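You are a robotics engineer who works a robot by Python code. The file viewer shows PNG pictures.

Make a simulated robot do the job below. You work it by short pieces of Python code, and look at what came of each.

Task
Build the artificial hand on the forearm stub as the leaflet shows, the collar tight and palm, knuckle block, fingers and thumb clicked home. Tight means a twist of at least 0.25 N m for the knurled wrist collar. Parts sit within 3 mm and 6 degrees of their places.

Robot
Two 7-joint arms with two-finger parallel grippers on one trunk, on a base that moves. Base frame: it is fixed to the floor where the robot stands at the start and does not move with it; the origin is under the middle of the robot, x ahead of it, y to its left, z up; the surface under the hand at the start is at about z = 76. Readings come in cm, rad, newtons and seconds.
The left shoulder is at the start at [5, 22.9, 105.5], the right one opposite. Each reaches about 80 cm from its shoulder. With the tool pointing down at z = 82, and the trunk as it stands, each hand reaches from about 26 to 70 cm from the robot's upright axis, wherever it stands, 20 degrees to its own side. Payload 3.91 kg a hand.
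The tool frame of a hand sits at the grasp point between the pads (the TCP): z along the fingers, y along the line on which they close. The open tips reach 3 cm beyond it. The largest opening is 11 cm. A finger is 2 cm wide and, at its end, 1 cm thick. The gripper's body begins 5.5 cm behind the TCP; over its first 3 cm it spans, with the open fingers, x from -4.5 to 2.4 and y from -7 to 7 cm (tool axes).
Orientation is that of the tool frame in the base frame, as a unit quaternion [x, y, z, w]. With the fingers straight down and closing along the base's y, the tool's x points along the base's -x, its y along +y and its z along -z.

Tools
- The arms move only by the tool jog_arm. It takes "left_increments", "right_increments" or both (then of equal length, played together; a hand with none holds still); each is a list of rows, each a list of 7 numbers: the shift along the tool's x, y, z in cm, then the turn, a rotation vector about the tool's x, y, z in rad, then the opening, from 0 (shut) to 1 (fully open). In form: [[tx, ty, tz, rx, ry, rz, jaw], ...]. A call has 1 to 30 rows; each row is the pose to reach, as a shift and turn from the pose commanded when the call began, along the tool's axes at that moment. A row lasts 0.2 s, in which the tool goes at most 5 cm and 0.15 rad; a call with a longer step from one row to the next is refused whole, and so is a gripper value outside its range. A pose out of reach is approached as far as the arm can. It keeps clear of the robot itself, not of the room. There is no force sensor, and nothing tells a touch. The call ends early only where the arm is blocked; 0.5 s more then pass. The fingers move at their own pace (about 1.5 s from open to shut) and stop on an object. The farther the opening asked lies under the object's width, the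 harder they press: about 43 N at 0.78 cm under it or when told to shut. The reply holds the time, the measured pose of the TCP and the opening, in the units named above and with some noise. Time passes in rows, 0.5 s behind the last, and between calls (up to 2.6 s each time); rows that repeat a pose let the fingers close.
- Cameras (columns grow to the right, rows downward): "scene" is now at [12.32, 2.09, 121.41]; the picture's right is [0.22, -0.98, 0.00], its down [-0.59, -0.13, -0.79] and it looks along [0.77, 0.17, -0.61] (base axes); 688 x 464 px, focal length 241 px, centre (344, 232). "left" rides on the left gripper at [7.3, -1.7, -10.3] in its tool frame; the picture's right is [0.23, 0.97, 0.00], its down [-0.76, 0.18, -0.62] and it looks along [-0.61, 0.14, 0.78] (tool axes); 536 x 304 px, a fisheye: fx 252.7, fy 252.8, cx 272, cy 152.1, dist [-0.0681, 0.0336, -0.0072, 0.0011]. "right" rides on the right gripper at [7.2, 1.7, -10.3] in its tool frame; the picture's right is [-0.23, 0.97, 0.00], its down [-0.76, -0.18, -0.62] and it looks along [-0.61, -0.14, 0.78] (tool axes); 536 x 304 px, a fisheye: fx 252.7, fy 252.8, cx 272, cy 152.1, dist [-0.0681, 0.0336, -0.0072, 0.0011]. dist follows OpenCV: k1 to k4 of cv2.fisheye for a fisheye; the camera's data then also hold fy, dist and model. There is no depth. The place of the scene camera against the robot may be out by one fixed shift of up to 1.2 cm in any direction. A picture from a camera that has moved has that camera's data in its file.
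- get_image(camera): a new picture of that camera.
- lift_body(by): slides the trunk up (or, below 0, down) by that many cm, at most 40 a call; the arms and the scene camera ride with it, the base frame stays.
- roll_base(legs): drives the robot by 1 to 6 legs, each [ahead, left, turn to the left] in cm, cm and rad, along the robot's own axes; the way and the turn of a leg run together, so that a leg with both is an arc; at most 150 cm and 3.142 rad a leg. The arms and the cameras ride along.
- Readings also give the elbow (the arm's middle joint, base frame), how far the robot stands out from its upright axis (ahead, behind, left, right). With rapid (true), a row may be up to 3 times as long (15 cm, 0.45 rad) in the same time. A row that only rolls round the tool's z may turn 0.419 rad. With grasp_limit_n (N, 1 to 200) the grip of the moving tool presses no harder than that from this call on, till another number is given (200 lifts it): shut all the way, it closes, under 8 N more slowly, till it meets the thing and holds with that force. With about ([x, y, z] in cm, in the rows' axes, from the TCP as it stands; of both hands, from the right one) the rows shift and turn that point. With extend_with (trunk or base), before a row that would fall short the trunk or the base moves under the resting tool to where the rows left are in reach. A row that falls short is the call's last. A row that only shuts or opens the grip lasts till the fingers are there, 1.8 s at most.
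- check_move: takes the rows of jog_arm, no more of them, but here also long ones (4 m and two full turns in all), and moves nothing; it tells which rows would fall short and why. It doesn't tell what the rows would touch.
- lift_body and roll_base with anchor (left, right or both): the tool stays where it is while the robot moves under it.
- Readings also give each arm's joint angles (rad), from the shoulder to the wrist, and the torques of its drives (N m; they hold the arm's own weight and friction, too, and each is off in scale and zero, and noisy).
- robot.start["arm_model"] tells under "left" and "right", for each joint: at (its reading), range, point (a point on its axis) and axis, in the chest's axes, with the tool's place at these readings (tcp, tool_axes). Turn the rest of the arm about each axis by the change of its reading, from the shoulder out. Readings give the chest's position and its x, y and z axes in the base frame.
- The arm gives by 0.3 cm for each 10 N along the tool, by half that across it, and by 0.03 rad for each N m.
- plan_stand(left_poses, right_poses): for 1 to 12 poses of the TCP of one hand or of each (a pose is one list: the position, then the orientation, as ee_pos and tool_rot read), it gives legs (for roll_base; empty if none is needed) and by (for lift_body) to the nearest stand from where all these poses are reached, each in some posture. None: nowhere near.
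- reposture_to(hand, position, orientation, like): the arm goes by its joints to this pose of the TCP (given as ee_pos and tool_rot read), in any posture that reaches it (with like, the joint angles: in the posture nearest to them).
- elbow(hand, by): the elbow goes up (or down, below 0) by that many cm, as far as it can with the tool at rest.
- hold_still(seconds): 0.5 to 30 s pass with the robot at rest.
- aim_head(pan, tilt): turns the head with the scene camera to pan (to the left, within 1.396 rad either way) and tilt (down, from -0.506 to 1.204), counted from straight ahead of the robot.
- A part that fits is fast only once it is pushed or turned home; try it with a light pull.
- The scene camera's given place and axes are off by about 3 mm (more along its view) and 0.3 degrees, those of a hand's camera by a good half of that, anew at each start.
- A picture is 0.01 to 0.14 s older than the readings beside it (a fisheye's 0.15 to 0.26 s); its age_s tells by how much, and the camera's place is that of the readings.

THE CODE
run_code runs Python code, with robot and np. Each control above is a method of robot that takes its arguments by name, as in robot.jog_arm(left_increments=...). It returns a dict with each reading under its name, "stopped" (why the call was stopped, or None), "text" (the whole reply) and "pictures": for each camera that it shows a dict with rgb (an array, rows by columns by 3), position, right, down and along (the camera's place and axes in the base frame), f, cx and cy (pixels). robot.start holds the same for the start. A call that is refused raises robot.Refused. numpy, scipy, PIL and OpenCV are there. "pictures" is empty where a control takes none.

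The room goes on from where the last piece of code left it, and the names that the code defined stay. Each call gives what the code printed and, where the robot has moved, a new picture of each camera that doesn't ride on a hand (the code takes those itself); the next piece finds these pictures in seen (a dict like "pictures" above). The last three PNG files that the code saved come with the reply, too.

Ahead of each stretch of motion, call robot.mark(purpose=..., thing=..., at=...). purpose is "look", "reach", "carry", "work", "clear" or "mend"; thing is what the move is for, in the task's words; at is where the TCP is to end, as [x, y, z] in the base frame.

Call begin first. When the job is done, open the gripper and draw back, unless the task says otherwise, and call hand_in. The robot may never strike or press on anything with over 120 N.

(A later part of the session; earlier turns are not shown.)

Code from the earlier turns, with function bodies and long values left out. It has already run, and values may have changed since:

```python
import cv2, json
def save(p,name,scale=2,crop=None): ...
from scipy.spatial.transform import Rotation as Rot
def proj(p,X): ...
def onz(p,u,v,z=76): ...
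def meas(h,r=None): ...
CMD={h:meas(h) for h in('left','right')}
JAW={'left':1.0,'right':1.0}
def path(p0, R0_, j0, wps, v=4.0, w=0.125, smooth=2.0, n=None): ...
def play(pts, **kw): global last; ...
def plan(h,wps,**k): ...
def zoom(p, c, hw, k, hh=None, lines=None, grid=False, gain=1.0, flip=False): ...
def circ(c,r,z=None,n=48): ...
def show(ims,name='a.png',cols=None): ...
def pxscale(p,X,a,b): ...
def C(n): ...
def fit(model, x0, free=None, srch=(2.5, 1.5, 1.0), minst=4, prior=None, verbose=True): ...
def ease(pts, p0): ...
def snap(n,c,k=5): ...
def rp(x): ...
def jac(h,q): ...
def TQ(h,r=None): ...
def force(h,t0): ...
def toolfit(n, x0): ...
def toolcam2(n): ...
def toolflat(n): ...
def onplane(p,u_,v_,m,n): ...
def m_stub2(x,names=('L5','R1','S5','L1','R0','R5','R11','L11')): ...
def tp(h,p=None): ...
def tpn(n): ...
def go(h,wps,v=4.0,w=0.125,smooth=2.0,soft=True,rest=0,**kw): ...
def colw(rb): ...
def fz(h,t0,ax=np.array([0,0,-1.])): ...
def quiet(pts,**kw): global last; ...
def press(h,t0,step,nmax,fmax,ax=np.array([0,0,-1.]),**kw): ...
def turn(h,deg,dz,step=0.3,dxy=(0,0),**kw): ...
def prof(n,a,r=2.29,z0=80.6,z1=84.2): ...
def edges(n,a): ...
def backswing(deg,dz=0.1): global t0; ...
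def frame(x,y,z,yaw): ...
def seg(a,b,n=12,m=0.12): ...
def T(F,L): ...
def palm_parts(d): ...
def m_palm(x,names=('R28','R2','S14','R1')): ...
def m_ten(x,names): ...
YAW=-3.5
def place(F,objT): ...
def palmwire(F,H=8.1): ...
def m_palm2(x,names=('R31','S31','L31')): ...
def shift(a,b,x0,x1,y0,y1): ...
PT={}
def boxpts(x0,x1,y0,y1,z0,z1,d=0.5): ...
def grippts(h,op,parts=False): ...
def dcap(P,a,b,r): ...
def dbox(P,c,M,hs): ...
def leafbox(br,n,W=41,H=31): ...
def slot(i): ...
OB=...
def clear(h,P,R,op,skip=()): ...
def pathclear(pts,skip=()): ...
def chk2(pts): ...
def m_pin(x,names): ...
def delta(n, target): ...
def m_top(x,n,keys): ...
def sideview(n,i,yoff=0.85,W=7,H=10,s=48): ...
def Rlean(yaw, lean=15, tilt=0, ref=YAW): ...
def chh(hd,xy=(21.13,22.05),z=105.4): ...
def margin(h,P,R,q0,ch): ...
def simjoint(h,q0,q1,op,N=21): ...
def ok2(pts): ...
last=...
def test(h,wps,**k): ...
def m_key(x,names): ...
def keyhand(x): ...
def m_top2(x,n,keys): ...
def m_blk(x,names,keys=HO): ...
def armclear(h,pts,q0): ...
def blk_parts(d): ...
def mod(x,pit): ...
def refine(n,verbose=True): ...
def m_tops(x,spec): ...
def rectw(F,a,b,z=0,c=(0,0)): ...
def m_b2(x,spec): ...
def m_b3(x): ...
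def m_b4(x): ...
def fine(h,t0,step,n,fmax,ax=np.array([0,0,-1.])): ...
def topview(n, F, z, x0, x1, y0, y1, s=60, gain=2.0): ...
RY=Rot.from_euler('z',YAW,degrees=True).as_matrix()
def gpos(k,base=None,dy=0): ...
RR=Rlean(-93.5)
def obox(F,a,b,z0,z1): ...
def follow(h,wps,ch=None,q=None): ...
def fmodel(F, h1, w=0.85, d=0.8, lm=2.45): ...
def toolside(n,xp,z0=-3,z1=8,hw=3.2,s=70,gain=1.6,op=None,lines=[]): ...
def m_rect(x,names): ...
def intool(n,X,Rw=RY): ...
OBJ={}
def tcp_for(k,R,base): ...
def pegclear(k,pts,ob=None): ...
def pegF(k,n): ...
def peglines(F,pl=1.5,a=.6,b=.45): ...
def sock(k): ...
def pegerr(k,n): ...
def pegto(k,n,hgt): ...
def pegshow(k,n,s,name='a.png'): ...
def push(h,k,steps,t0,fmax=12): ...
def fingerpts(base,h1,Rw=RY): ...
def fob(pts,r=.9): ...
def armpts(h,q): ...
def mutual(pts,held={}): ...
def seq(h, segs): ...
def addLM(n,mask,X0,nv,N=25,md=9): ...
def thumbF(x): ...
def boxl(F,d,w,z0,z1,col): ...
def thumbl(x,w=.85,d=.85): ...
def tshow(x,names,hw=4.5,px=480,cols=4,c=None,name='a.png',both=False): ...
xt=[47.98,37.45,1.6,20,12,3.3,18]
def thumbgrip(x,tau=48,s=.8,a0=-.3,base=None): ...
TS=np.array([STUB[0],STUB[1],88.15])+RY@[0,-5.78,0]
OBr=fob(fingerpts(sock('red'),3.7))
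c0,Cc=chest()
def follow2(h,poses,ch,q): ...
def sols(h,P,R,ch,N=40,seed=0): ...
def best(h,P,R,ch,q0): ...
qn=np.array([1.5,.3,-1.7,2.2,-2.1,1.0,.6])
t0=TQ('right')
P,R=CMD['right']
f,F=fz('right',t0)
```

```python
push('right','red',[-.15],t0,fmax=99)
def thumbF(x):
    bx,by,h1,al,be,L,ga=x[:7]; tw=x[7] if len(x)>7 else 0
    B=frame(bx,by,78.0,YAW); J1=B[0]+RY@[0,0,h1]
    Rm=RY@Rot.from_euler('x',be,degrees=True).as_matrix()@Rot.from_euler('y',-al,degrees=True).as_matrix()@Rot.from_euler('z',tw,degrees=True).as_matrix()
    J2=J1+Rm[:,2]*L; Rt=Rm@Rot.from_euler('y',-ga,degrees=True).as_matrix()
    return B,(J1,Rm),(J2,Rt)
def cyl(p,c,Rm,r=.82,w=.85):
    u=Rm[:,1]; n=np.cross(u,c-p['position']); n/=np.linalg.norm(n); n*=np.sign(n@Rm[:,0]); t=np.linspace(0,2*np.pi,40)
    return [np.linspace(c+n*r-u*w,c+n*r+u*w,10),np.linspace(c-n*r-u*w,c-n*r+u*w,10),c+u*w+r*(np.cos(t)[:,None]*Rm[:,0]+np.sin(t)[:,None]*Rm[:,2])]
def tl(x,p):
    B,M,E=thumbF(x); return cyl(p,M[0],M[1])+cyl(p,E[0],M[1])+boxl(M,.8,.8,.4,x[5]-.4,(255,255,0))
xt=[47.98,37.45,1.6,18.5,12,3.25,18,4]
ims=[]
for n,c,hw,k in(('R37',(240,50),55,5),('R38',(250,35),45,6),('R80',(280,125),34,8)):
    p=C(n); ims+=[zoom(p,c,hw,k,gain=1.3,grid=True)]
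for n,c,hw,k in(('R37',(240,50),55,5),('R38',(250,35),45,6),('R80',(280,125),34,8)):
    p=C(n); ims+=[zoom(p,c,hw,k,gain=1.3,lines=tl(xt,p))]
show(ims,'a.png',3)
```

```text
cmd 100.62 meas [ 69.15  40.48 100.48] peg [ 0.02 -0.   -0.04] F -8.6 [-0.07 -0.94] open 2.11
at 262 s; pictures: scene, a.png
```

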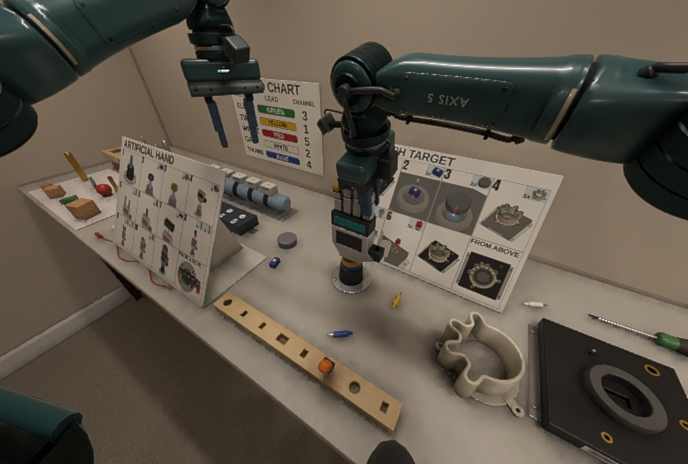

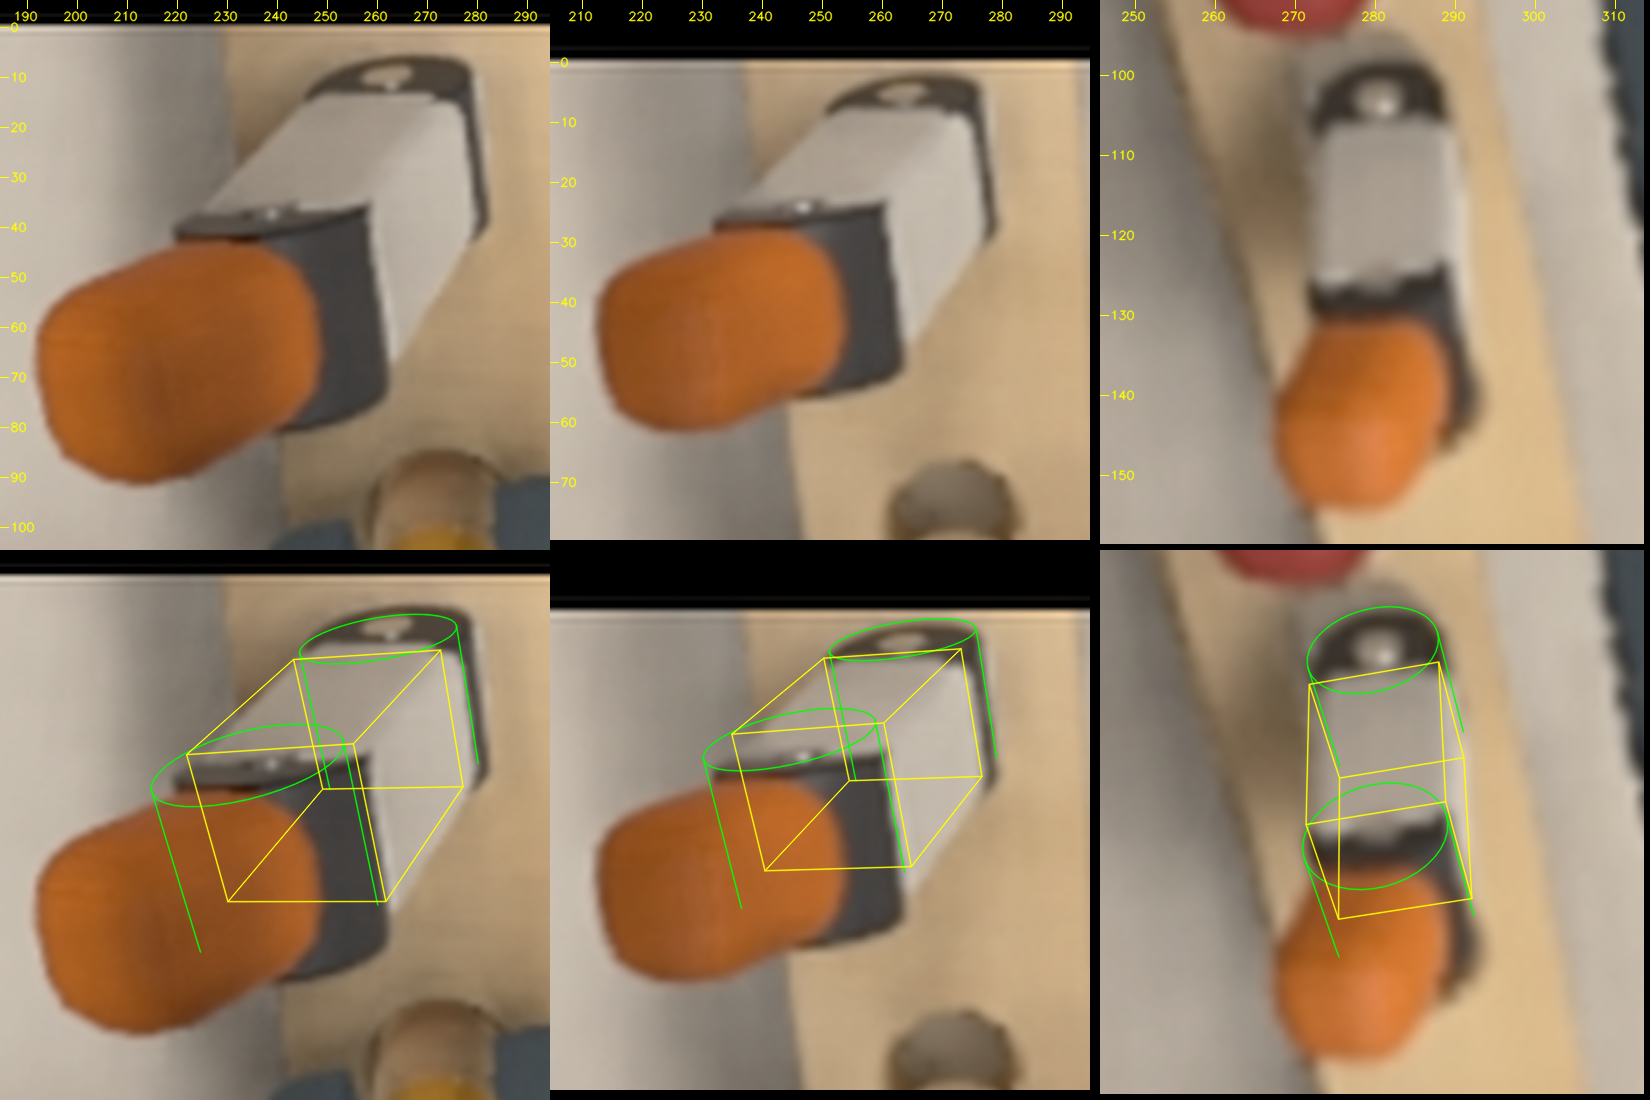

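```python
def rays(p,uv):
    return np.array([onz(p,u,v,p['position'][2]-10)-p['position'] for u,v in uv])
B0=np.array([47.98,37.45,78.])
W_=np.zeros((900,700,3),np.uint8); S_=100; px=lambda x,z:(int((x+4.5)*S_*16),int((8.5-z)*S_*16))
hull=[]
for n in('R37','R38','R36','R80','R84','R66','L60','L71','L77','S79','S88','S60'):
    p=C(n); c=proj(p,PT['thumb']); sc_=pxscale(p,np.array(PT['thumb']),p['right'],p['down']).mean(); hw=int(2.2*sc_); K=6
    z=zoom(p,c,hw,K).astype(float); x0,y0,_=zoom.log[-1]
    o=(z[...,0]-z[...,2])/(z.sum(2)+1); oc=np.median(o[hw*K-6:hw*K+6,hw*K-6:hw*K+6]); mk=(o>(oc+.1)/2).astype(np.uint8)
    nl,lab=cv2.connectedComponents(mk); mk=(lab==lab[hw*K,hw*K]).astype(np.uint8)
    ct=max(cv2.findContours(mk,cv2.RETR_EXTERNAL,cv2.CHAIN_APPROX_NONE)[0],key=len)[::4,0].astype(float)
    uv=(ct-(K-1)/2)/K+[x0,y0]; d=rays(p,uv)@RY; cl=(p['position']-B0)@RY
    ang=np.arctan2(d[:,0],-d[:,2])
    for a in(ang.min(),ang.max()):
        dv=np.array([np.sin(a),-np.cos(a)]); A=cl[[0,2]]; t=(np.array([-1.7,6])-A)@dv; Pm=A+dv*t
        cv2.line(W_,px(*(Pm-dv*3)),px(*(Pm+dv*3)),(255,160,0),1,cv2.LINE_AA,4)
    a=ang.min(); nrm=np.array([np.cos(a),np.sin(a)]); print(n,'front tangent lean',round(np.degrees(a),1),'offset from J1',round((cl[[0,2]]-[0,1.6])@nrm,2))
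for c in((0,1.6),(-.95,4.6)): cv2.circle(W_,px(*c),int(.82*S_*16),(0,255,0),1,cv2.LINE_AA,4)
for x in range(-4,3): cv2.putText(W_,str(x),(px(x,0)[0]//16-5,20),0,.5,(255,255,0))
for z in range(0,9): cv2.putText(W_,str(z),(5,px(0,z)[1]//16+5),0,.5,(255,255,0))
show([W_],'a.png')
```

```text
R37 front tangent lean -20.1 offset from J1 -4.06
R38 front tangent lean -14.5 offset from J1 -3.81
R36 front tangent lean -13.8 offset from J1 -3.74
R80 front tangent lean 4.3 offset from J1 -2.43
R84 front tangent lean -37.3 offset from J1 -4.95
R66 front tangent lean -37.7 offset from J1 -4.91
L60 front tangent lean -49.9 offset from J1 -5.49
L71 front tangent lean -38.5 offset from J1 -5.18
L77 front tangent lean -38.4 offset from J1 -5.23
S79 front tangent lean 17.3 offset from J1 -1.33
S88 front tangent lean 17.3 offset from J1 -1.33
S60 front tangent lean 17.2 offset from J1 -1.34
at 262 s; pictures: a.png
```

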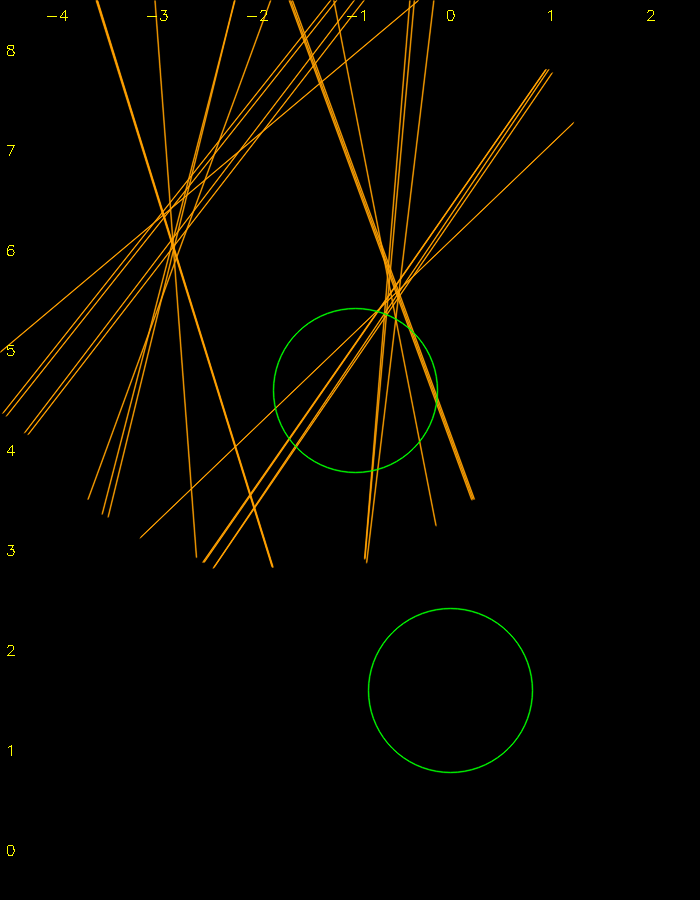

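```python
def thumbgrip2(base,phi=23.5,th=34,v0=.2,u0=1.2,nc=.17):
    R=Rlean(-93.5,phi,-th); f=np.radians(phi); n=RY@[np.cos(f),0,np.sin(f)]; u=RY@[-np.sin(f),0,np.cos(f)]; v=RY[:,1]
    return np.array(base)+[0,0,1.6]+n*nc+u*u0+v*v0-R[:,2]*3,R,u
B0=np.array([47.97,37.43,78.])
def thumbpts(base): return np.array(base)+np.vstack([np.linspace([0,0,0],[0,0,1.6],4),np.linspace([0,0,1.6],[-.95,-.64,4.6],8),np.linspace([-.95,-.64,4.6],[-2.0,-.85,6.3],5)])@RY.T
OB['thumb']=fob(thumbpts(B0),.85)
Pt,Rt,ut=thumbgrip2(B0); Pt2=thumbgrip2(TS)[0]; print(Pt,Pt2,Rt)
for op in(2,4.4):
    Fg_,Bg_=grippts('right',op,True)
    for nm,G in(('fingers',Fg_),('body',Bg_)): print(op,nm,{k:round(float(f(Pt2+G@Rt.T).min()),2) for k,f in OB.items() if k in('palm','block','red','blue','green','boss')},{k:round(float(f(Pt+G@Rt.T).min()),2) for k,f in OB.items() if k in('rack','thumb')})
P0=CMD['right'][0]*[1,1,0]+[0,0,100.35]
for name,pre in(('u',Pt+ut*6.5),('axis',Pt-Rt[:,2]*6),('up',Pt+ut*5+[0,1,0])):
    w=[(P0-RR[:,2]*8.8+[0,-.3,0],None,None),([58,37,103],None,None),(pre+[2,0,4],Rt,None),(pre,None,None),(Pt,None,None),(Pt+[0,0,4],None,None),([56,34,94],None,None),(Pt2+[-2,-2,4],None,None),(Pt2+[0,0,2.5],None,None),(Pt2-[0,0,1],None,None),(Pt2-Rt[:,2]*8,None,None)]
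    print(name,test('right',w))
    for dz in(0,4,7): print('   ',dz,best('right',pre,Rt,(c0+[0,0,dz],Cc),qn),best('right',Pt,Rt,(c0+[0,0,dz],Cc),qn))
```

```text
[46.57 36.04 83.05] [68.17 36.78 93.2 ] [[-0.17  0.92  0.36]
 [ 0.84 -0.06  0.54]
 [ 0.51  0.4  -0.76]]
2 fingers {'palm': 0.35, 'block': 0.35, 'green': 5.76, 'blue': 3.91, 'boss': 1.59, 'red': 2.1} {'rack': 1.44, 'thumb': -0.0}
2 body {'palm': 8.19, 'block': 5.56, 'green': 5.03, 'blue': 2.68, 'boss': 9.42, 'red': 2.35} {'rack': 6.45, 'thumb': 3.83}
4.4 fingers {'palm': 0.81, 'block': 0.35, 'green': 5.76, 'blue': 3.92, 'boss': 1.6, 'red': 2.11} {'rack': 1.36, 'thumb': 1.2}
4.4 body {'palm': 8.19, 'block': 5.56, 'green': 5.03, 'blue': 2.68, 'boss': 9.42, 'red': 2.35} {'rack': 6.45, 'thumb': 3.83}
u (26, "right hand would fall short: row 12, 13 (row 12: the arm would meet the robot's body; short by 0.6 cm and 0.0 rad; another posture of the arm reaches the last pose; with extend_with the robot looks fo")
    0 ([1.62, 0.06, -1.67, 2.42, -2.31, 1.54, 1.03], '0.09(j4)', 0.0, [62.0, 9.0, 106.0]) ([1.62, 0.11, -1.92, 2.37, -2.51, 1.37, 1.08], '0.15(j4)', 0.0, [62.0, 8.0, 106.0])
    4 ([1.51, 0.06, -1.78, 2.4, -2.48, 1.54, 1.03], '0.11(j4)', 0.0, [62.0, 9.0, 107.0]) ([1.79, -0.06, -2.17, 2.32, -2.61, 1.19, 1.39], '0.20(j4)', 0.0, [60.0, 13.0, 115.0])
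    7 ([1.67, -0.02, -1.99, 2.37, -2.52, 1.38, 1.25], '0.14(j4)', 0.0, [61.0, 12.0, 115.0]) ([1.73, -0.1, -2.25, 2.27, -2.7, 1.19, 1.44], '0.16(j5)', 0.0, [60.0, 14.0, 116.0])
axis (26, 'right hand would fall short: row 12, 13 (row 12: joint 4 at its end (1 is at the shoulder); short by 1.1 cm and 0.017 rad; another posture of the arm reaches the last pose; with extend_with the robot ')
    0 ([1.33, 0.17, -1.59, 2.51, -2.47, 1.72, 0.84], '0.00(j4)', 0.49, [62.0, 6.0, 98.0]) ([1.62, 0.11, -1.92, 2.37, -2.51, 1.37, 1.08], '0.15(j4)', 0.0, [62.0, 8.0, 106.0])
    4 ([1.68, 0.09, -1.96, 2.5, -2.52, 1.42, 1.22], '0.01(j4)', 0.0, [62.0, 8.0, 112.0]) ([1.79, -0.06, -2.17, 2.32, -2.61, 1.19, 1.39], '0.20(j4)', 0.0, [60.0, 13.0, 115.0])
    7 ([1.84, -0.06, -2.16, 2.46, -2.61, 1.29, 1.48], '0.05(j4)', 0.0, [60.0, 13.0, 119.0]) ([1.73, -0.1, -2.25, 2.27, -2.7, 1.19, 1.44], '0.16(j5)', 0.0, [60.0, 14.0, 116.0])
up (26, 'every row is in reach')
    0 ([1.59, 0.06, -1.71, 2.38, -2.36, 1.52, 1.01], '0.13(j4)', 0.0, [62.0, 10.0, 105.0]) ([1.62, 0.11, -1.92, 2.37, -2.51, 1.37, 1.08], '0.15(j4)', 0.0, [62.0, 8.0, 106.0])
    4 ([1.55, 0.04, -1.85, 2.35, -2.5, 1.47, 1.07], '0.16(j4)', 0.0, [62.0, 10.0, 108.0]) ([1.79, -0.06, -2.17, 2.32, -2.61, 1.19, 1.39], '0.20(j4)', 0.0, [60.0, 13.0, 115.0])
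    7 ([1.69, -0.05, -2.04, 2.32, -2.55, 1.32, 1.28], '0.19(j4)', 0.0, [61.0, 13.0, 115.0]) ([1.73, -0.1, -2.25, 2.27, -2.7, 1.19, 1.44], '0.16(j5)', 0.0, [60.0, 14.0, 116.0])
at 262 s; pictures: scene
```

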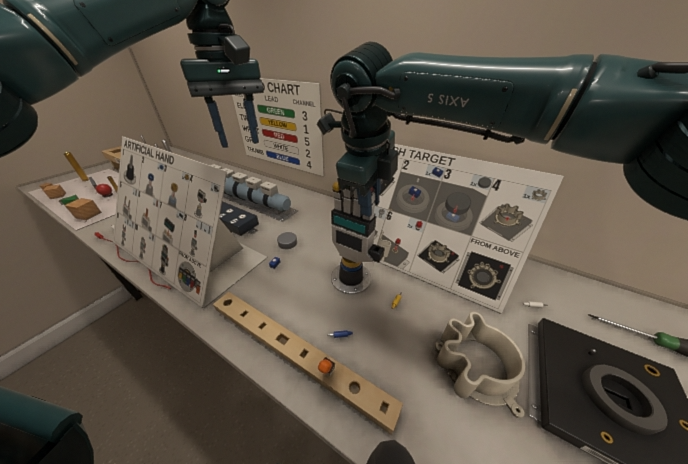

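```python
TH=31
Pt,Rt,ut=thumbgrip2(B0,th=TH); Pt2=thumbgrip2(TS,th=TH)[0]; nt=Rt[:,1]
Fg_,Bg_=grippts('right',2,True)
for nm,G in(('fingers',Fg_),('body',Bg_)): print(nm,{k:round(float(f(Pt2+G@Rt.T).min()),2) for k,f in OB.items() if k in('palm','block','red','blue','green','boss')})
Rpre=Rlean(-93.5,20,-TH); pre=Pt+ut*5.5+nt*.7+[0,.8,0]
sv=(CMD['right'],JAW['right']); CMD['right']=(P0,RR); JAW['right']=.4
w=[(P0-RR[:,2]*9+[0,-.4,0],None,None),([58,37.5,103],Rlean(-93.5,16,-15),.52),(pre+[1.5,0,4],Rpre,.52),(pre,None,None)]
pr=plan('right',w,v=3.2); pts={'right':ease(pr,None)+[pr[-1]]}
pathclear(pts); mutual(pts); print([float(clear('right',P,R,j*11)[0]) for P,R,j in pts['right']])
print(test('right',w+[(Pt,Rt,.42),(Pt+[0,0,4],None,None)]))
print([float(clear('right',P,R,j*11)[0]) for P,R,j in path(pre,Rpre,.52,[(Pt,Rt,.42)],v=1.5)])
CMD['right'],JAW['right']=sv
```

```text
fingers {'palm': 0.32, 'block': 0.32, 'green': 5.75, 'blue': 3.87, 'boss': 1.63, 'red': 2.0}
body {'palm': 8.11, 'block': 5.36, 'green': 4.34, 'blue': 2.09, 'boss': 9.54, 'red': 1.93}
right min (np.float64(0.87), 'red', 1) 
left min (np.float64(3.56), 'leaf1', 0) 
hand to hand 5.3 2
mutual [7.1, 5.9, 5.3, 5.5, 6.8, 8.5, 10.5, 12.6, 15.1, 17.8, 17.2, 15.8, 14.9, 14.7, 14.7, 14.7, 14.7]
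to head 14.9
{'right': array([ 1.86,  0.05, -1.78,  2.35, -2.16,  1.28,  1.13]), 'left': array([ 2.11,  0.65, -1.74,  1.04,  1.86, -1.93,  1.1 ])}
[0.88, 0.87, 0.88, 2.17, 1.62, 1.62, 3.8, 6.33, 8.74, 9.05, 6.35, 4.15, 2.38, 1.87, 1.92, 1.93, 1.93]
(15, 'every row is in reach')
[1.86, 1.58, 1.35, 1.31, 1.31, 1.31, 1.31]
at 262 s; pictures: scene
```

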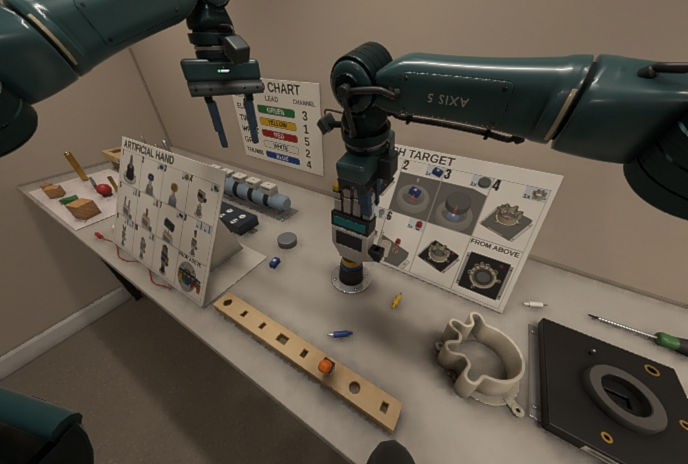

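```python
robot.mark(purpose='clear',thing='red finger',at=(P0-RR[:,2]*9).tolist())
quiet({'right':[(P0,RR,0.0),(P0,RR,0.4),(P0,RR,.4)]}); print(last['right_opening']); assert last['right_opening']>3.8
w[1]=([58,37,104.5],Rlean(-93.5,16,-15),.52)
pr=plan('right',w,v=3.2); pts={'right':ease(pr,None)+[pr[-1]]}; ok2(pts)
play({'right':pts['right'][:4]})
robot.mark(purpose='reach',thing='thumb',at=Pt.tolist())
play({'right':pts['right'][4:]})
snap('R89','right'); snap('S89','scene'); refine('R89'); print(tpn('R89')[0],CMD['right'][0])
xt=[B0[0],B0[1],1.6,17.3,12,3.22,14,0]
p=C('R89'); c=proj(p,B0+[-.8,-.4,3.5]); show([zoom(p,c,50,7,gain=1.3,grid=True),zoom(p,c,50,7,gain=1.3,lines=thumbl(xt,.8,.8))],'a.png'); save(p,'b.png',2)
```

```text
4.42
18 rows every row is in reach
right t 263.9 at [ 66.82  40.13 107.51] err [-0.15  0.02 -0.23] rot err(deg,base) [ 0.04 -0.15  0.  ] open 4.42 q [2.093, -0.028, -1.621, 1.154, -1.33, 1.696, -0.079] elbow [56.88, 11.16, 120.86]
right t 266.9 at [44.66 37.11 88.64] err [-0.33  0.05  0.19] rot err(deg,base) [-0.11  0.13 -0.21] open 5.65 q [1.922, 0.033, -1.801, 2.347, -2.135, 1.227, 1.162] elbow [59.97, 9.86, 114.94]
R89 23 feat [0.07 0.02 0.08] [ 0.15 -0.01 -0.03] med 0.06
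[44.59 36.98 88.52] [44.99 37.06 88.45]
at 267 s; pictures: scene, a.png, b.png
```

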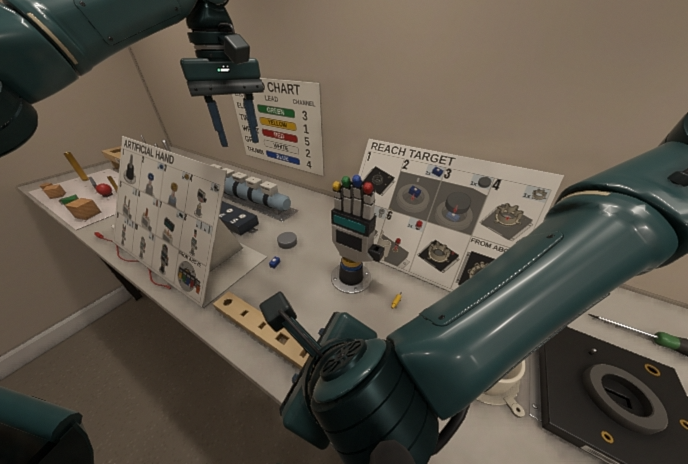

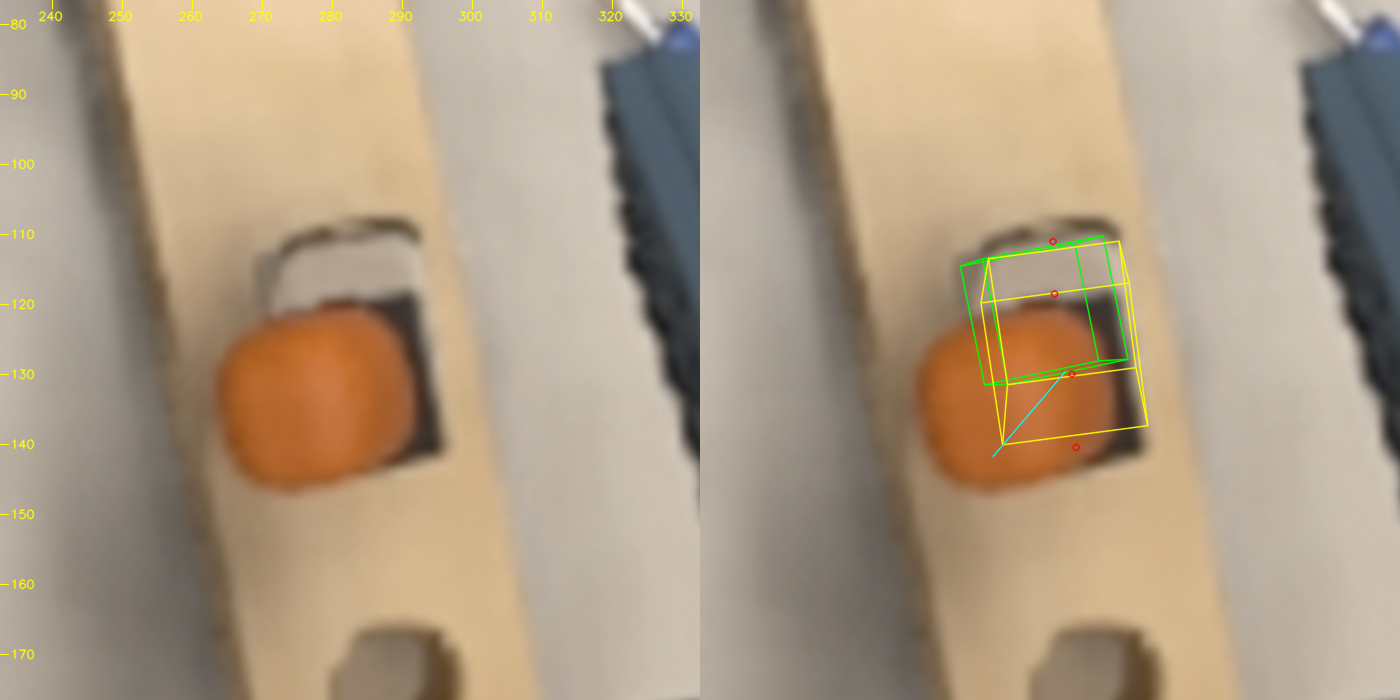

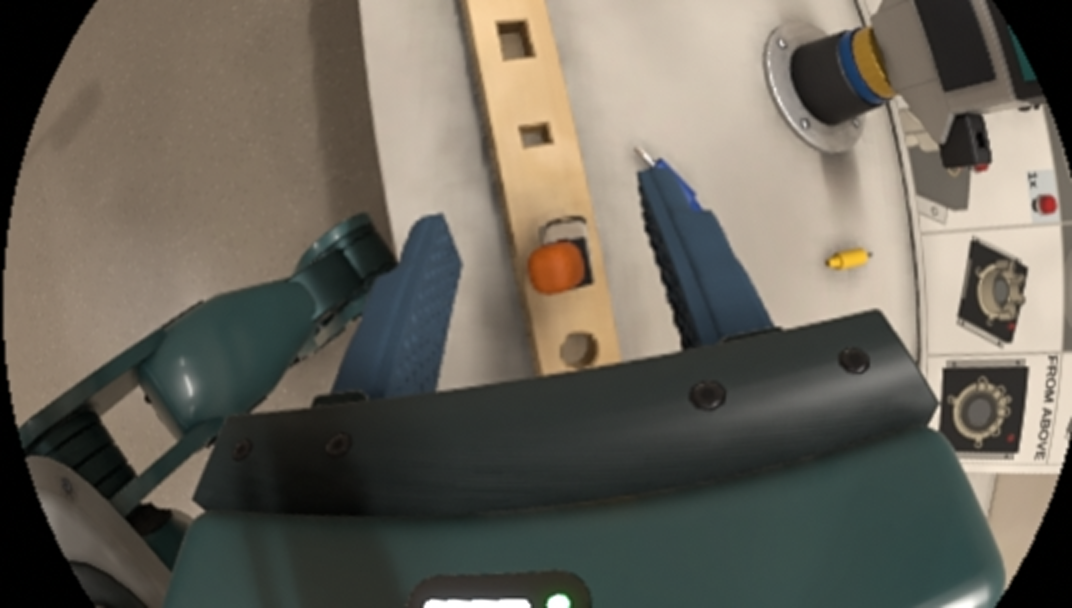

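```python
x3=fit(lambda x:m_rect(x,['R89']),[*(slot(3)+[-.07,-.03,0]),YAW,.72,.52],free=[0,1,4,5],srch=(4,2.5,1.5,1))
x1=fit(lambda x:[(C('R89'),circ(x[:2],x[2],78.))],[47.58,32.2,.9],srch=(4,2.5,1.5,1))
Bt=np.r_[(x3[:2]+x1[:2])/2,78.]; print(Bt,B0)
Ptg=thumbgrip2(Bt,th=TH)[0]; cr=Ptg+[.22,.07,-.07]; print(cr,delta('R89',Ptg))
pr=plan('right',[(cr,Rt,.42)],v=2.0); pts={'right':ease(pr,None)+[pr[-1]]}; pathclear(pts); ok2(pts); play(pts)
snap('R90','right'); refine('R90'); print(tpn('R90')[0],Ptg)
xt=[Bt[0],Bt[1],1.6,17.3,12,3.22,14,0]
p=C('R90'); c=proj(p,B0+[-.8,-.4,3.5]); show([zoom(p,c,80,5,gain=1.3,grid=True),zoom(p,c,80,5,gain=1.3,lines=thumbl(xt,.8,.8))],'a.png'); save(p,'b.png',2)
```

```text
fit [48.18, 42.71, 78.0, -3.5, 0.711, 0.537] n 24 med 0.19
fit [47.538, 32.281, 0.944] n 45 med 0.23
[47.86 37.5  78.  ] [47.97 37.43 78.  ]
[46.65 36.3  83.06] [46.84 36.32 83.06]
right min (np.float64(1.25), 'thumb', 3) 
left min (np.float64(3.56), 'leaf1', 0) 
hand to hand 27.7 0
8 rows every row is in reach
right t 268.7 at [46.55 36.29 83.04] err [-0.1  -0.01 -0.02] rot err(deg,base) [ 0.16  0.03 -0.15] open 4.64 q [1.838, -0.003, -1.998, 2.339, -2.384, 1.236, 1.248] elbow [60.48, 10.93, 112.71]
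R90 21 feat [-0.03  0.08 -0.05] [ 0.08 -0.02  0.11] med 0.07
[46.38 36.31 83.07] [46.43 36.23 83.13]
at 269 s; pictures: scene, a.png, b.png
```

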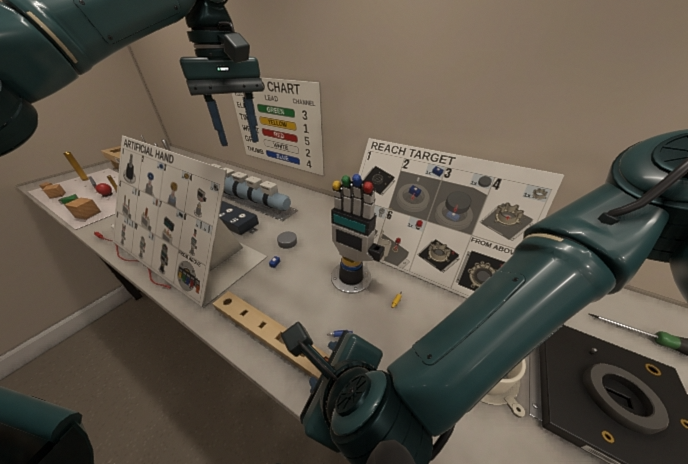

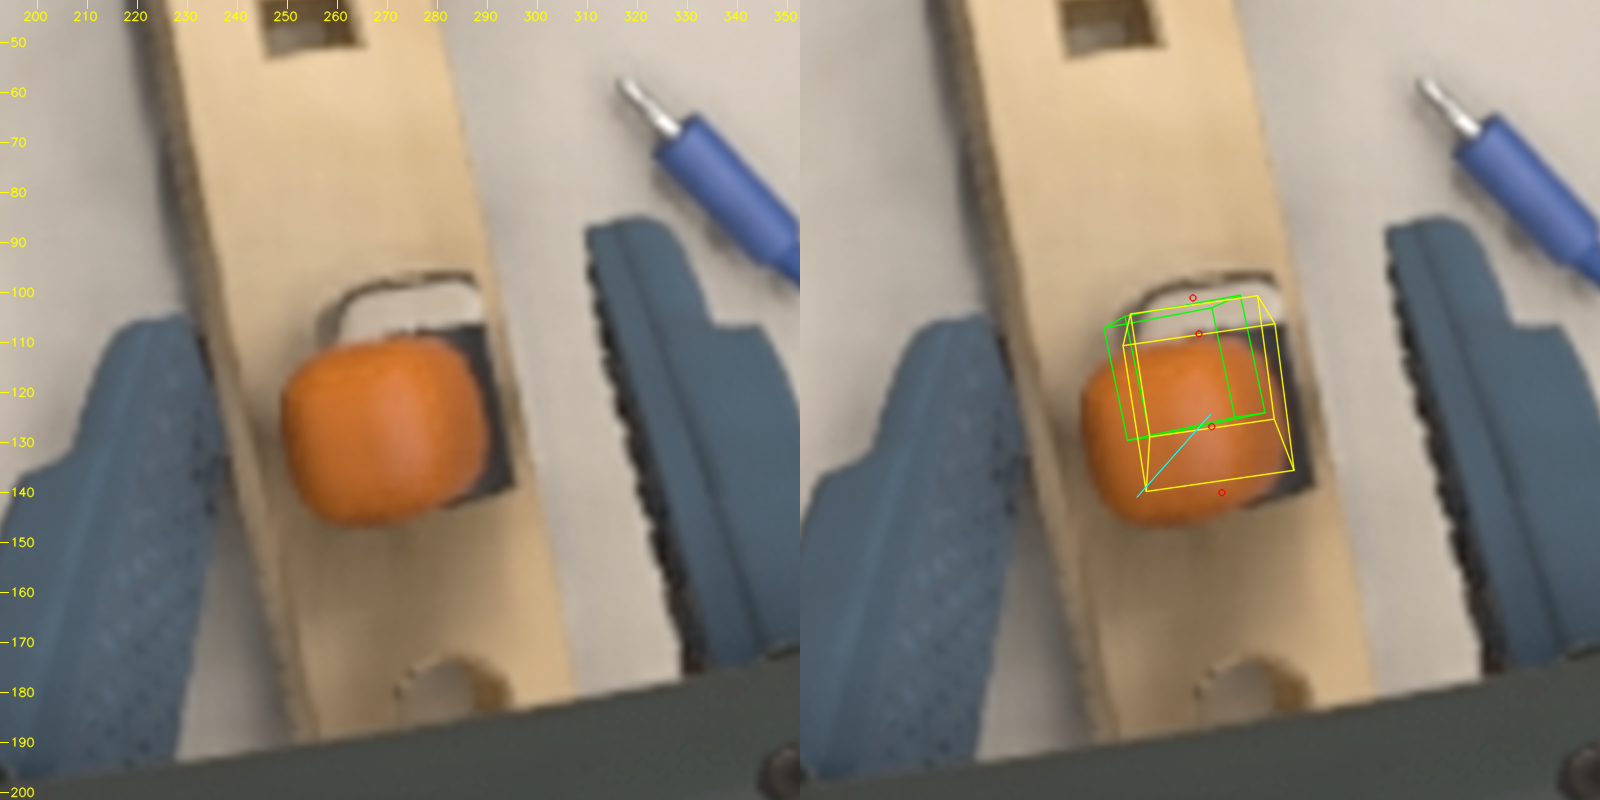

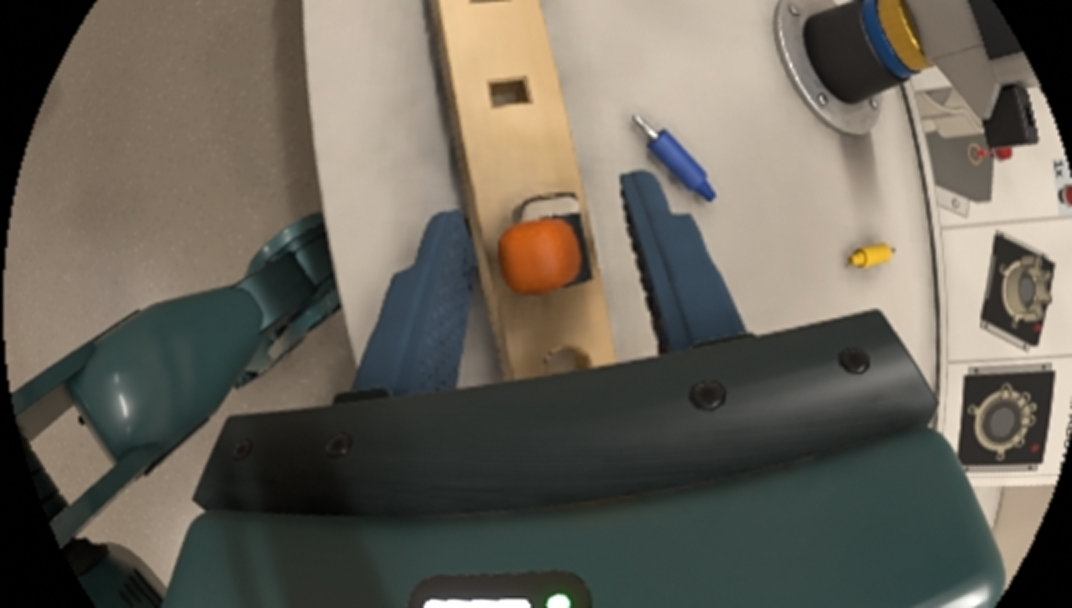

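```python
x3a=fit(lambda x:m_rect(x,['R90']),[48.18,42.71,78,YAW,.72,.52],free=[0,1,4,5],srch=(4,2.5,1.5,1))
Pn=CMD['right'][0]+Rt[:,1]*.15
play({'right':[(Pn,Rt,0.33),(Pn,Rt,0.0)]},grasp_limit_n=200)
snap('R91','right'); refine('R91'); print(tpn('R91')[0],last['right_opening'])
x3b=fit(lambda x:m_rect(x,['R91']),[48.18,42.71,78,YAW,.72,.52],free=[0,1,4,5],srch=(4,2.5,1.5,1))
ims=[]
for n,x in(('R90',x3a),('R91',x3b)):
    b=x[:3]-RY@[0,5.22,0]; xt=[b[0],b[1],1.6,17.3,12,3.22,14,0]; p=C(n)
    ims+=[zoom(p,(272,120),60,5,gain=1.3,grid=True),zoom(p,(272,120),60,5,gain=1.3,lines=thumbl(xt,.85,.8))]
show(ims,'a.png',2)
```

```text
fit [48.337, 42.758, 78.0, -3.5, 0.695, 0.475] n 23 med 0.11
right t 269.6 at [46.71 36.29 83.16] err [-0.08 -0.01  0.04] rot err(deg,base) [ 0.29 -0.39 -0.23] open 1.8 q [1.841, 0.0, -1.998, 2.339, -2.386, 1.241, 1.248] elbow [60.37, 10.66, 112.37]
R91 21 feat [-0.06 -0.    0.06] [ 0.08 -0.06  0.06] med 0.07
[46.61 36.33 83.12] 1.8
fit [48.376, 42.746, 78.0, -3.5, 0.747, 0.49] n 23 med 0.12
at 270 s; pictures: scene, a.png
```

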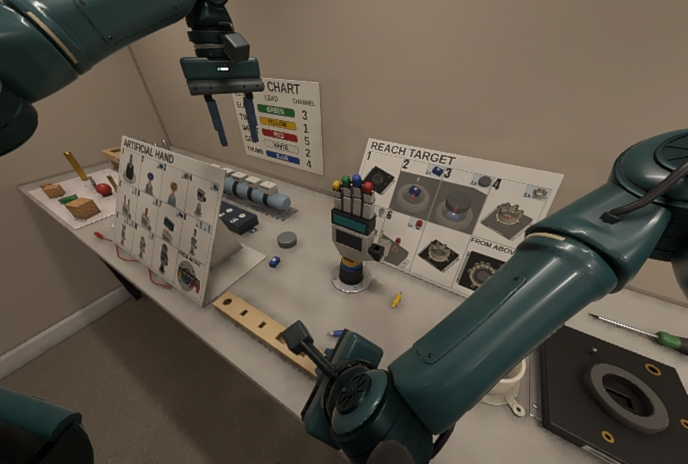

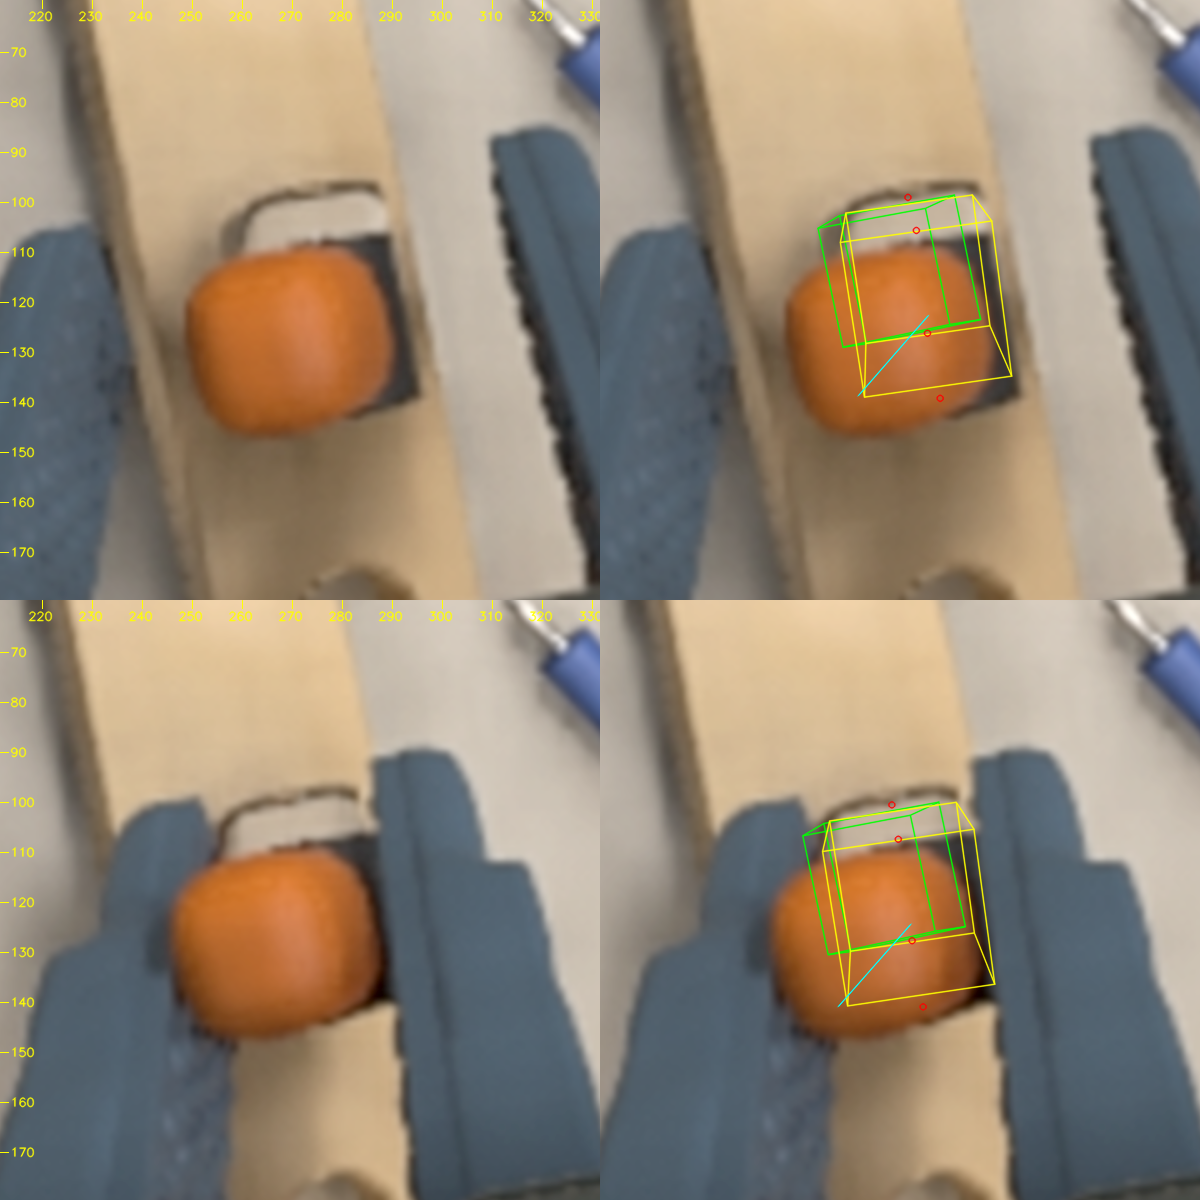

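```python
robot.mark(purpose='carry',thing='thumb',at=Pt2.tolist())
pr=plan('right',[(CMD['right'][0]+[0,0,4.0],None,None)],v=1.4); pts={'right':ease(pr,None)}; ok2(pts); play(pts)
snap('R92','right'); refine('R92'); snap('S92','scene'); print(tpn('R92')[0],last['right_opening'])
a=zoom(C('R91'),(272,120),45,8,gain=1.3,grid=True); b=zoom(C('R92'),(272,120),45,8,gain=1.3,grid=True)
d=np.stack([a.mean(2),b.mean(2),b.mean(2)],2).astype(np.uint8)
show([a,b,d],'a.png')
Ft=frame(*slot(2),YAW)
show([topview(n,Ft,78,-2.5,2.5,-7,7,60,1.2) for n in('R91','R92')],'b.png')
```

```text
7 rows every row is in reach
right t 271.2 at [46.74 36.24 87.1 ] err [-0.05 -0.06 -0.02] rot err(deg,base) [ 0.24  0.1  -0.11] open 1.79 q [1.922, 0.051, -1.881, 2.365, -2.234, 1.23, 1.175] elbow [60.13, 9.3, 114.87]
R92 23 feat [-0.14  0.12 -0.03] [ 0.13 -0.06 -0.05] med 0.06
[46.45 36.24 87.07] 1.79
at 271 s; pictures: scene, b.png
```

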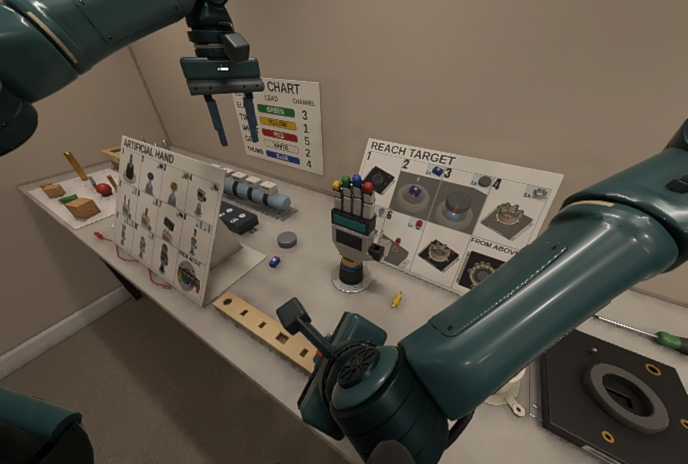

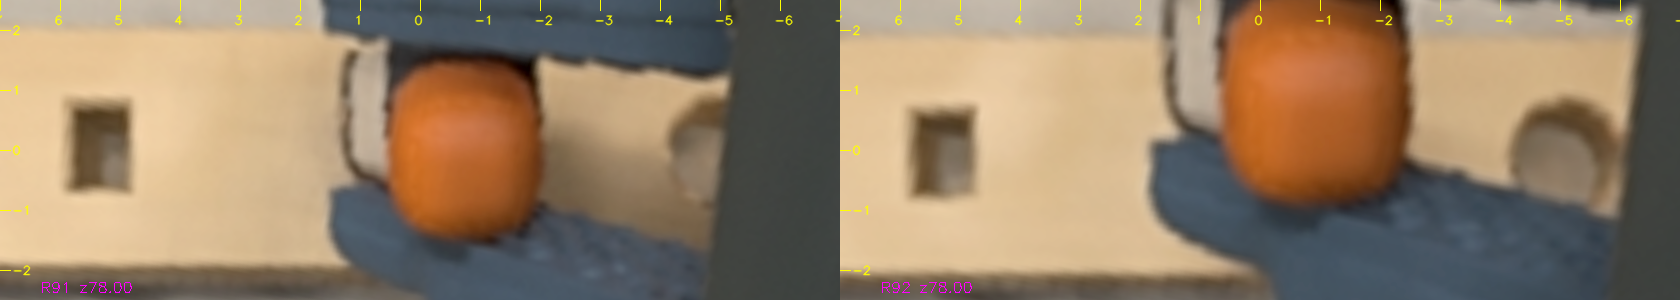

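View /tmp/a.png

```text
The path /tmp/a.png does not exist. Please provide a valid path.
```

```python
a=zoom(C('R91'),(272,120),36,8,gain=1.3,grid=True); b=zoom(C('R92'),(272,120),36,8,gain=1.3,grid=True)
d=np.stack([a.mean(2),b.mean(2),b.mean(2)],2).astype(np.uint8)
show([a,b,d],'c.png')
x3c=fit(lambda x:m_rect(x,['R92']),[48.25,42.71,78,YAW,.72,.52],free=[0,1,4,5],srch=(4,2.5,1.5,1))
x1c=fit(lambda x:[(C('R92'),circ(x[:2],x[2],78.))],[47.58,32.3,.9],srch=(4,2.5,1.5,1))
print(x3c[:2]-x1c[:2], x3[:2]-x1[:2])
for n in('R89','R90','R91','R92'):
    print(n); fit(lambda x:[(C(n),seg(*(slot(2)+np.array([[x[0],1.8,0],[x[0]+x[2],7.5,0]])@RY.T),14)),(C(n),seg(*(slot(2)+np.array([[x[1],1.8,0],[x[1]+x[2],7.5,0]])@RY.T),14))],[2.,-1.9,0],srch=(2.5,1.5,1))
```

```text
fit [48.224, 42.711, 78.0, -3.5, 0.72, 0.513] n 23 med 0.24
fit [47.616, 32.368, 0.917] n 34 med 0.26
[ 0.61 10.34] [ 0.64 10.43]
R89
fit [1.84, -2.084, 0.01] n 28 med 0.11
R90
fit [2.002, -1.935, 0.035] n 27 med 0.12
R91
fit [1.979, -1.942, 0.033] n 28 med 0.1
R92
fit [1.858, -2.061, 0.008] n 28 med 0.1
at 271 s; pictures: c.png
```

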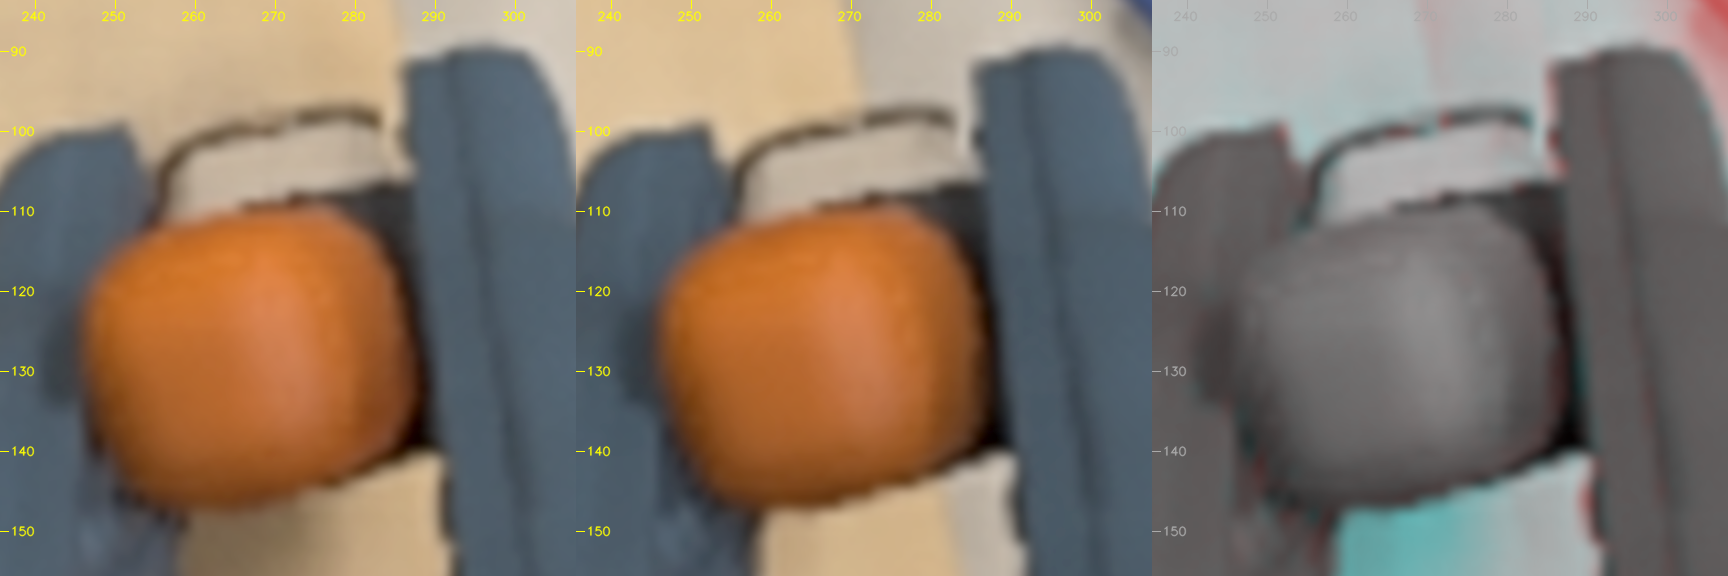

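```python
OBJ['thumb']=intool('R91',slot(2)+RY@[.03,.10,0]); print(OBJ['thumb'][0],np.degrees(Rot.from_matrix(Rt@OBJ['thumb'][1]@RY.T).as_rotvec()))
OB.pop('thumb')
_sock=sock
def sock(k): return TS.copy() if k=='thumb' else _sock(k)
Rt2=RY@OBJ['thumb'][1].T   # tool orientation that stands the peg upright
print(np.degrees(Rot.from_matrix(Rt2@Rt.T).as_rotvec()))
Ph=tcp_for('thumb',Rt,TS+RY@[0,-.35,2.6])+[.22,.05,0]; print(Ph)
pr=plan('right',[([54,34,93.5],None,None),(Ph+[-3,-3,1.8],None,None),(Ph+[0,-1.0,.6],None,None),(Ph,None,None)],v=3.0)
pts={'right':ease(pr,None)+[pr[-1]]}
pathclear(pts); mutual(pts); pegclear('thumb',pts['right']); cs=[float(clear('right',P,R,1.8)[0]) for P,R,j in pts['right']]; print(cs); assert min(cs)>.5
ok2(pts); play(pts)
snap('R93','right'); refine('R93'); snap('S93','scene'); pegerr('thumb','R93'); pegshow('thumb','R93','S93'); save(C('R93'),'b.png',2)
```

```text
[-1.6  -0.85  5.14] [-0.34  0.21  0.33]
[ 0.34 -0.21 -0.33]
[68.39 36.68 95.88]
right min (np.float64(0.54), 'block', 12) 
left min (np.float64(3.56), 'leaf1', 0) 
hand to hand 17.8 12
mutual [16.3, 17.2, 18.8, 20.7, 22.5, 21.2, 20.1, 19.5, 19.0, 18.5, 18.0, 17.8, 17.8, 17.8]
to head 19.1
{'right': array([ 1.99,  0.42, -1.87,  1.86, -1.76,  0.89,  0.23]), 'left': array([ 2.11,  0.65, -1.74,  1.04,  1.86, -1.93,  1.1 ])}
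[(2.5, 'rack'), (3.7, 'rack'), (5.6, 'rack'), (8.0, 'rack'), (10.4, 'rack'), (8.7, 'boss'), (5.9, 'boss'), (3.8, 'boss'), (2.5, 'boss'), (1.7, 'boss'), (1.0, 'boss'), (0.9, 'block'), (0.8, 'block'), (0.8, 'block')]
[5.73, 6.9, 8.7, 10.75, 10.95, 8.58, 6.17, 4.36, 3.38, 1.96, 0.78, 0.56, 0.54, 0.54]
14 rows every row is in reach
right t 274.1 at [68.44 36.63 95.76] err [ 0.05 -0.05 -0.12] rot err(deg,base) [ 0.24  0.1  -0.11] open 1.79 q [2.011, 0.419, -1.887, 1.866, -1.752, 0.869, 0.237] elbow [60.68, -2.31, 116.89]
R93 43 feat [ 0.13 -0.03  0.04] [-0.08 -0.   -0.1 ] med 0.12
R93 peg base - socket [ 0.08 -0.43  2.59]
at 274 s; pictures: scene, a.png, b.png
```

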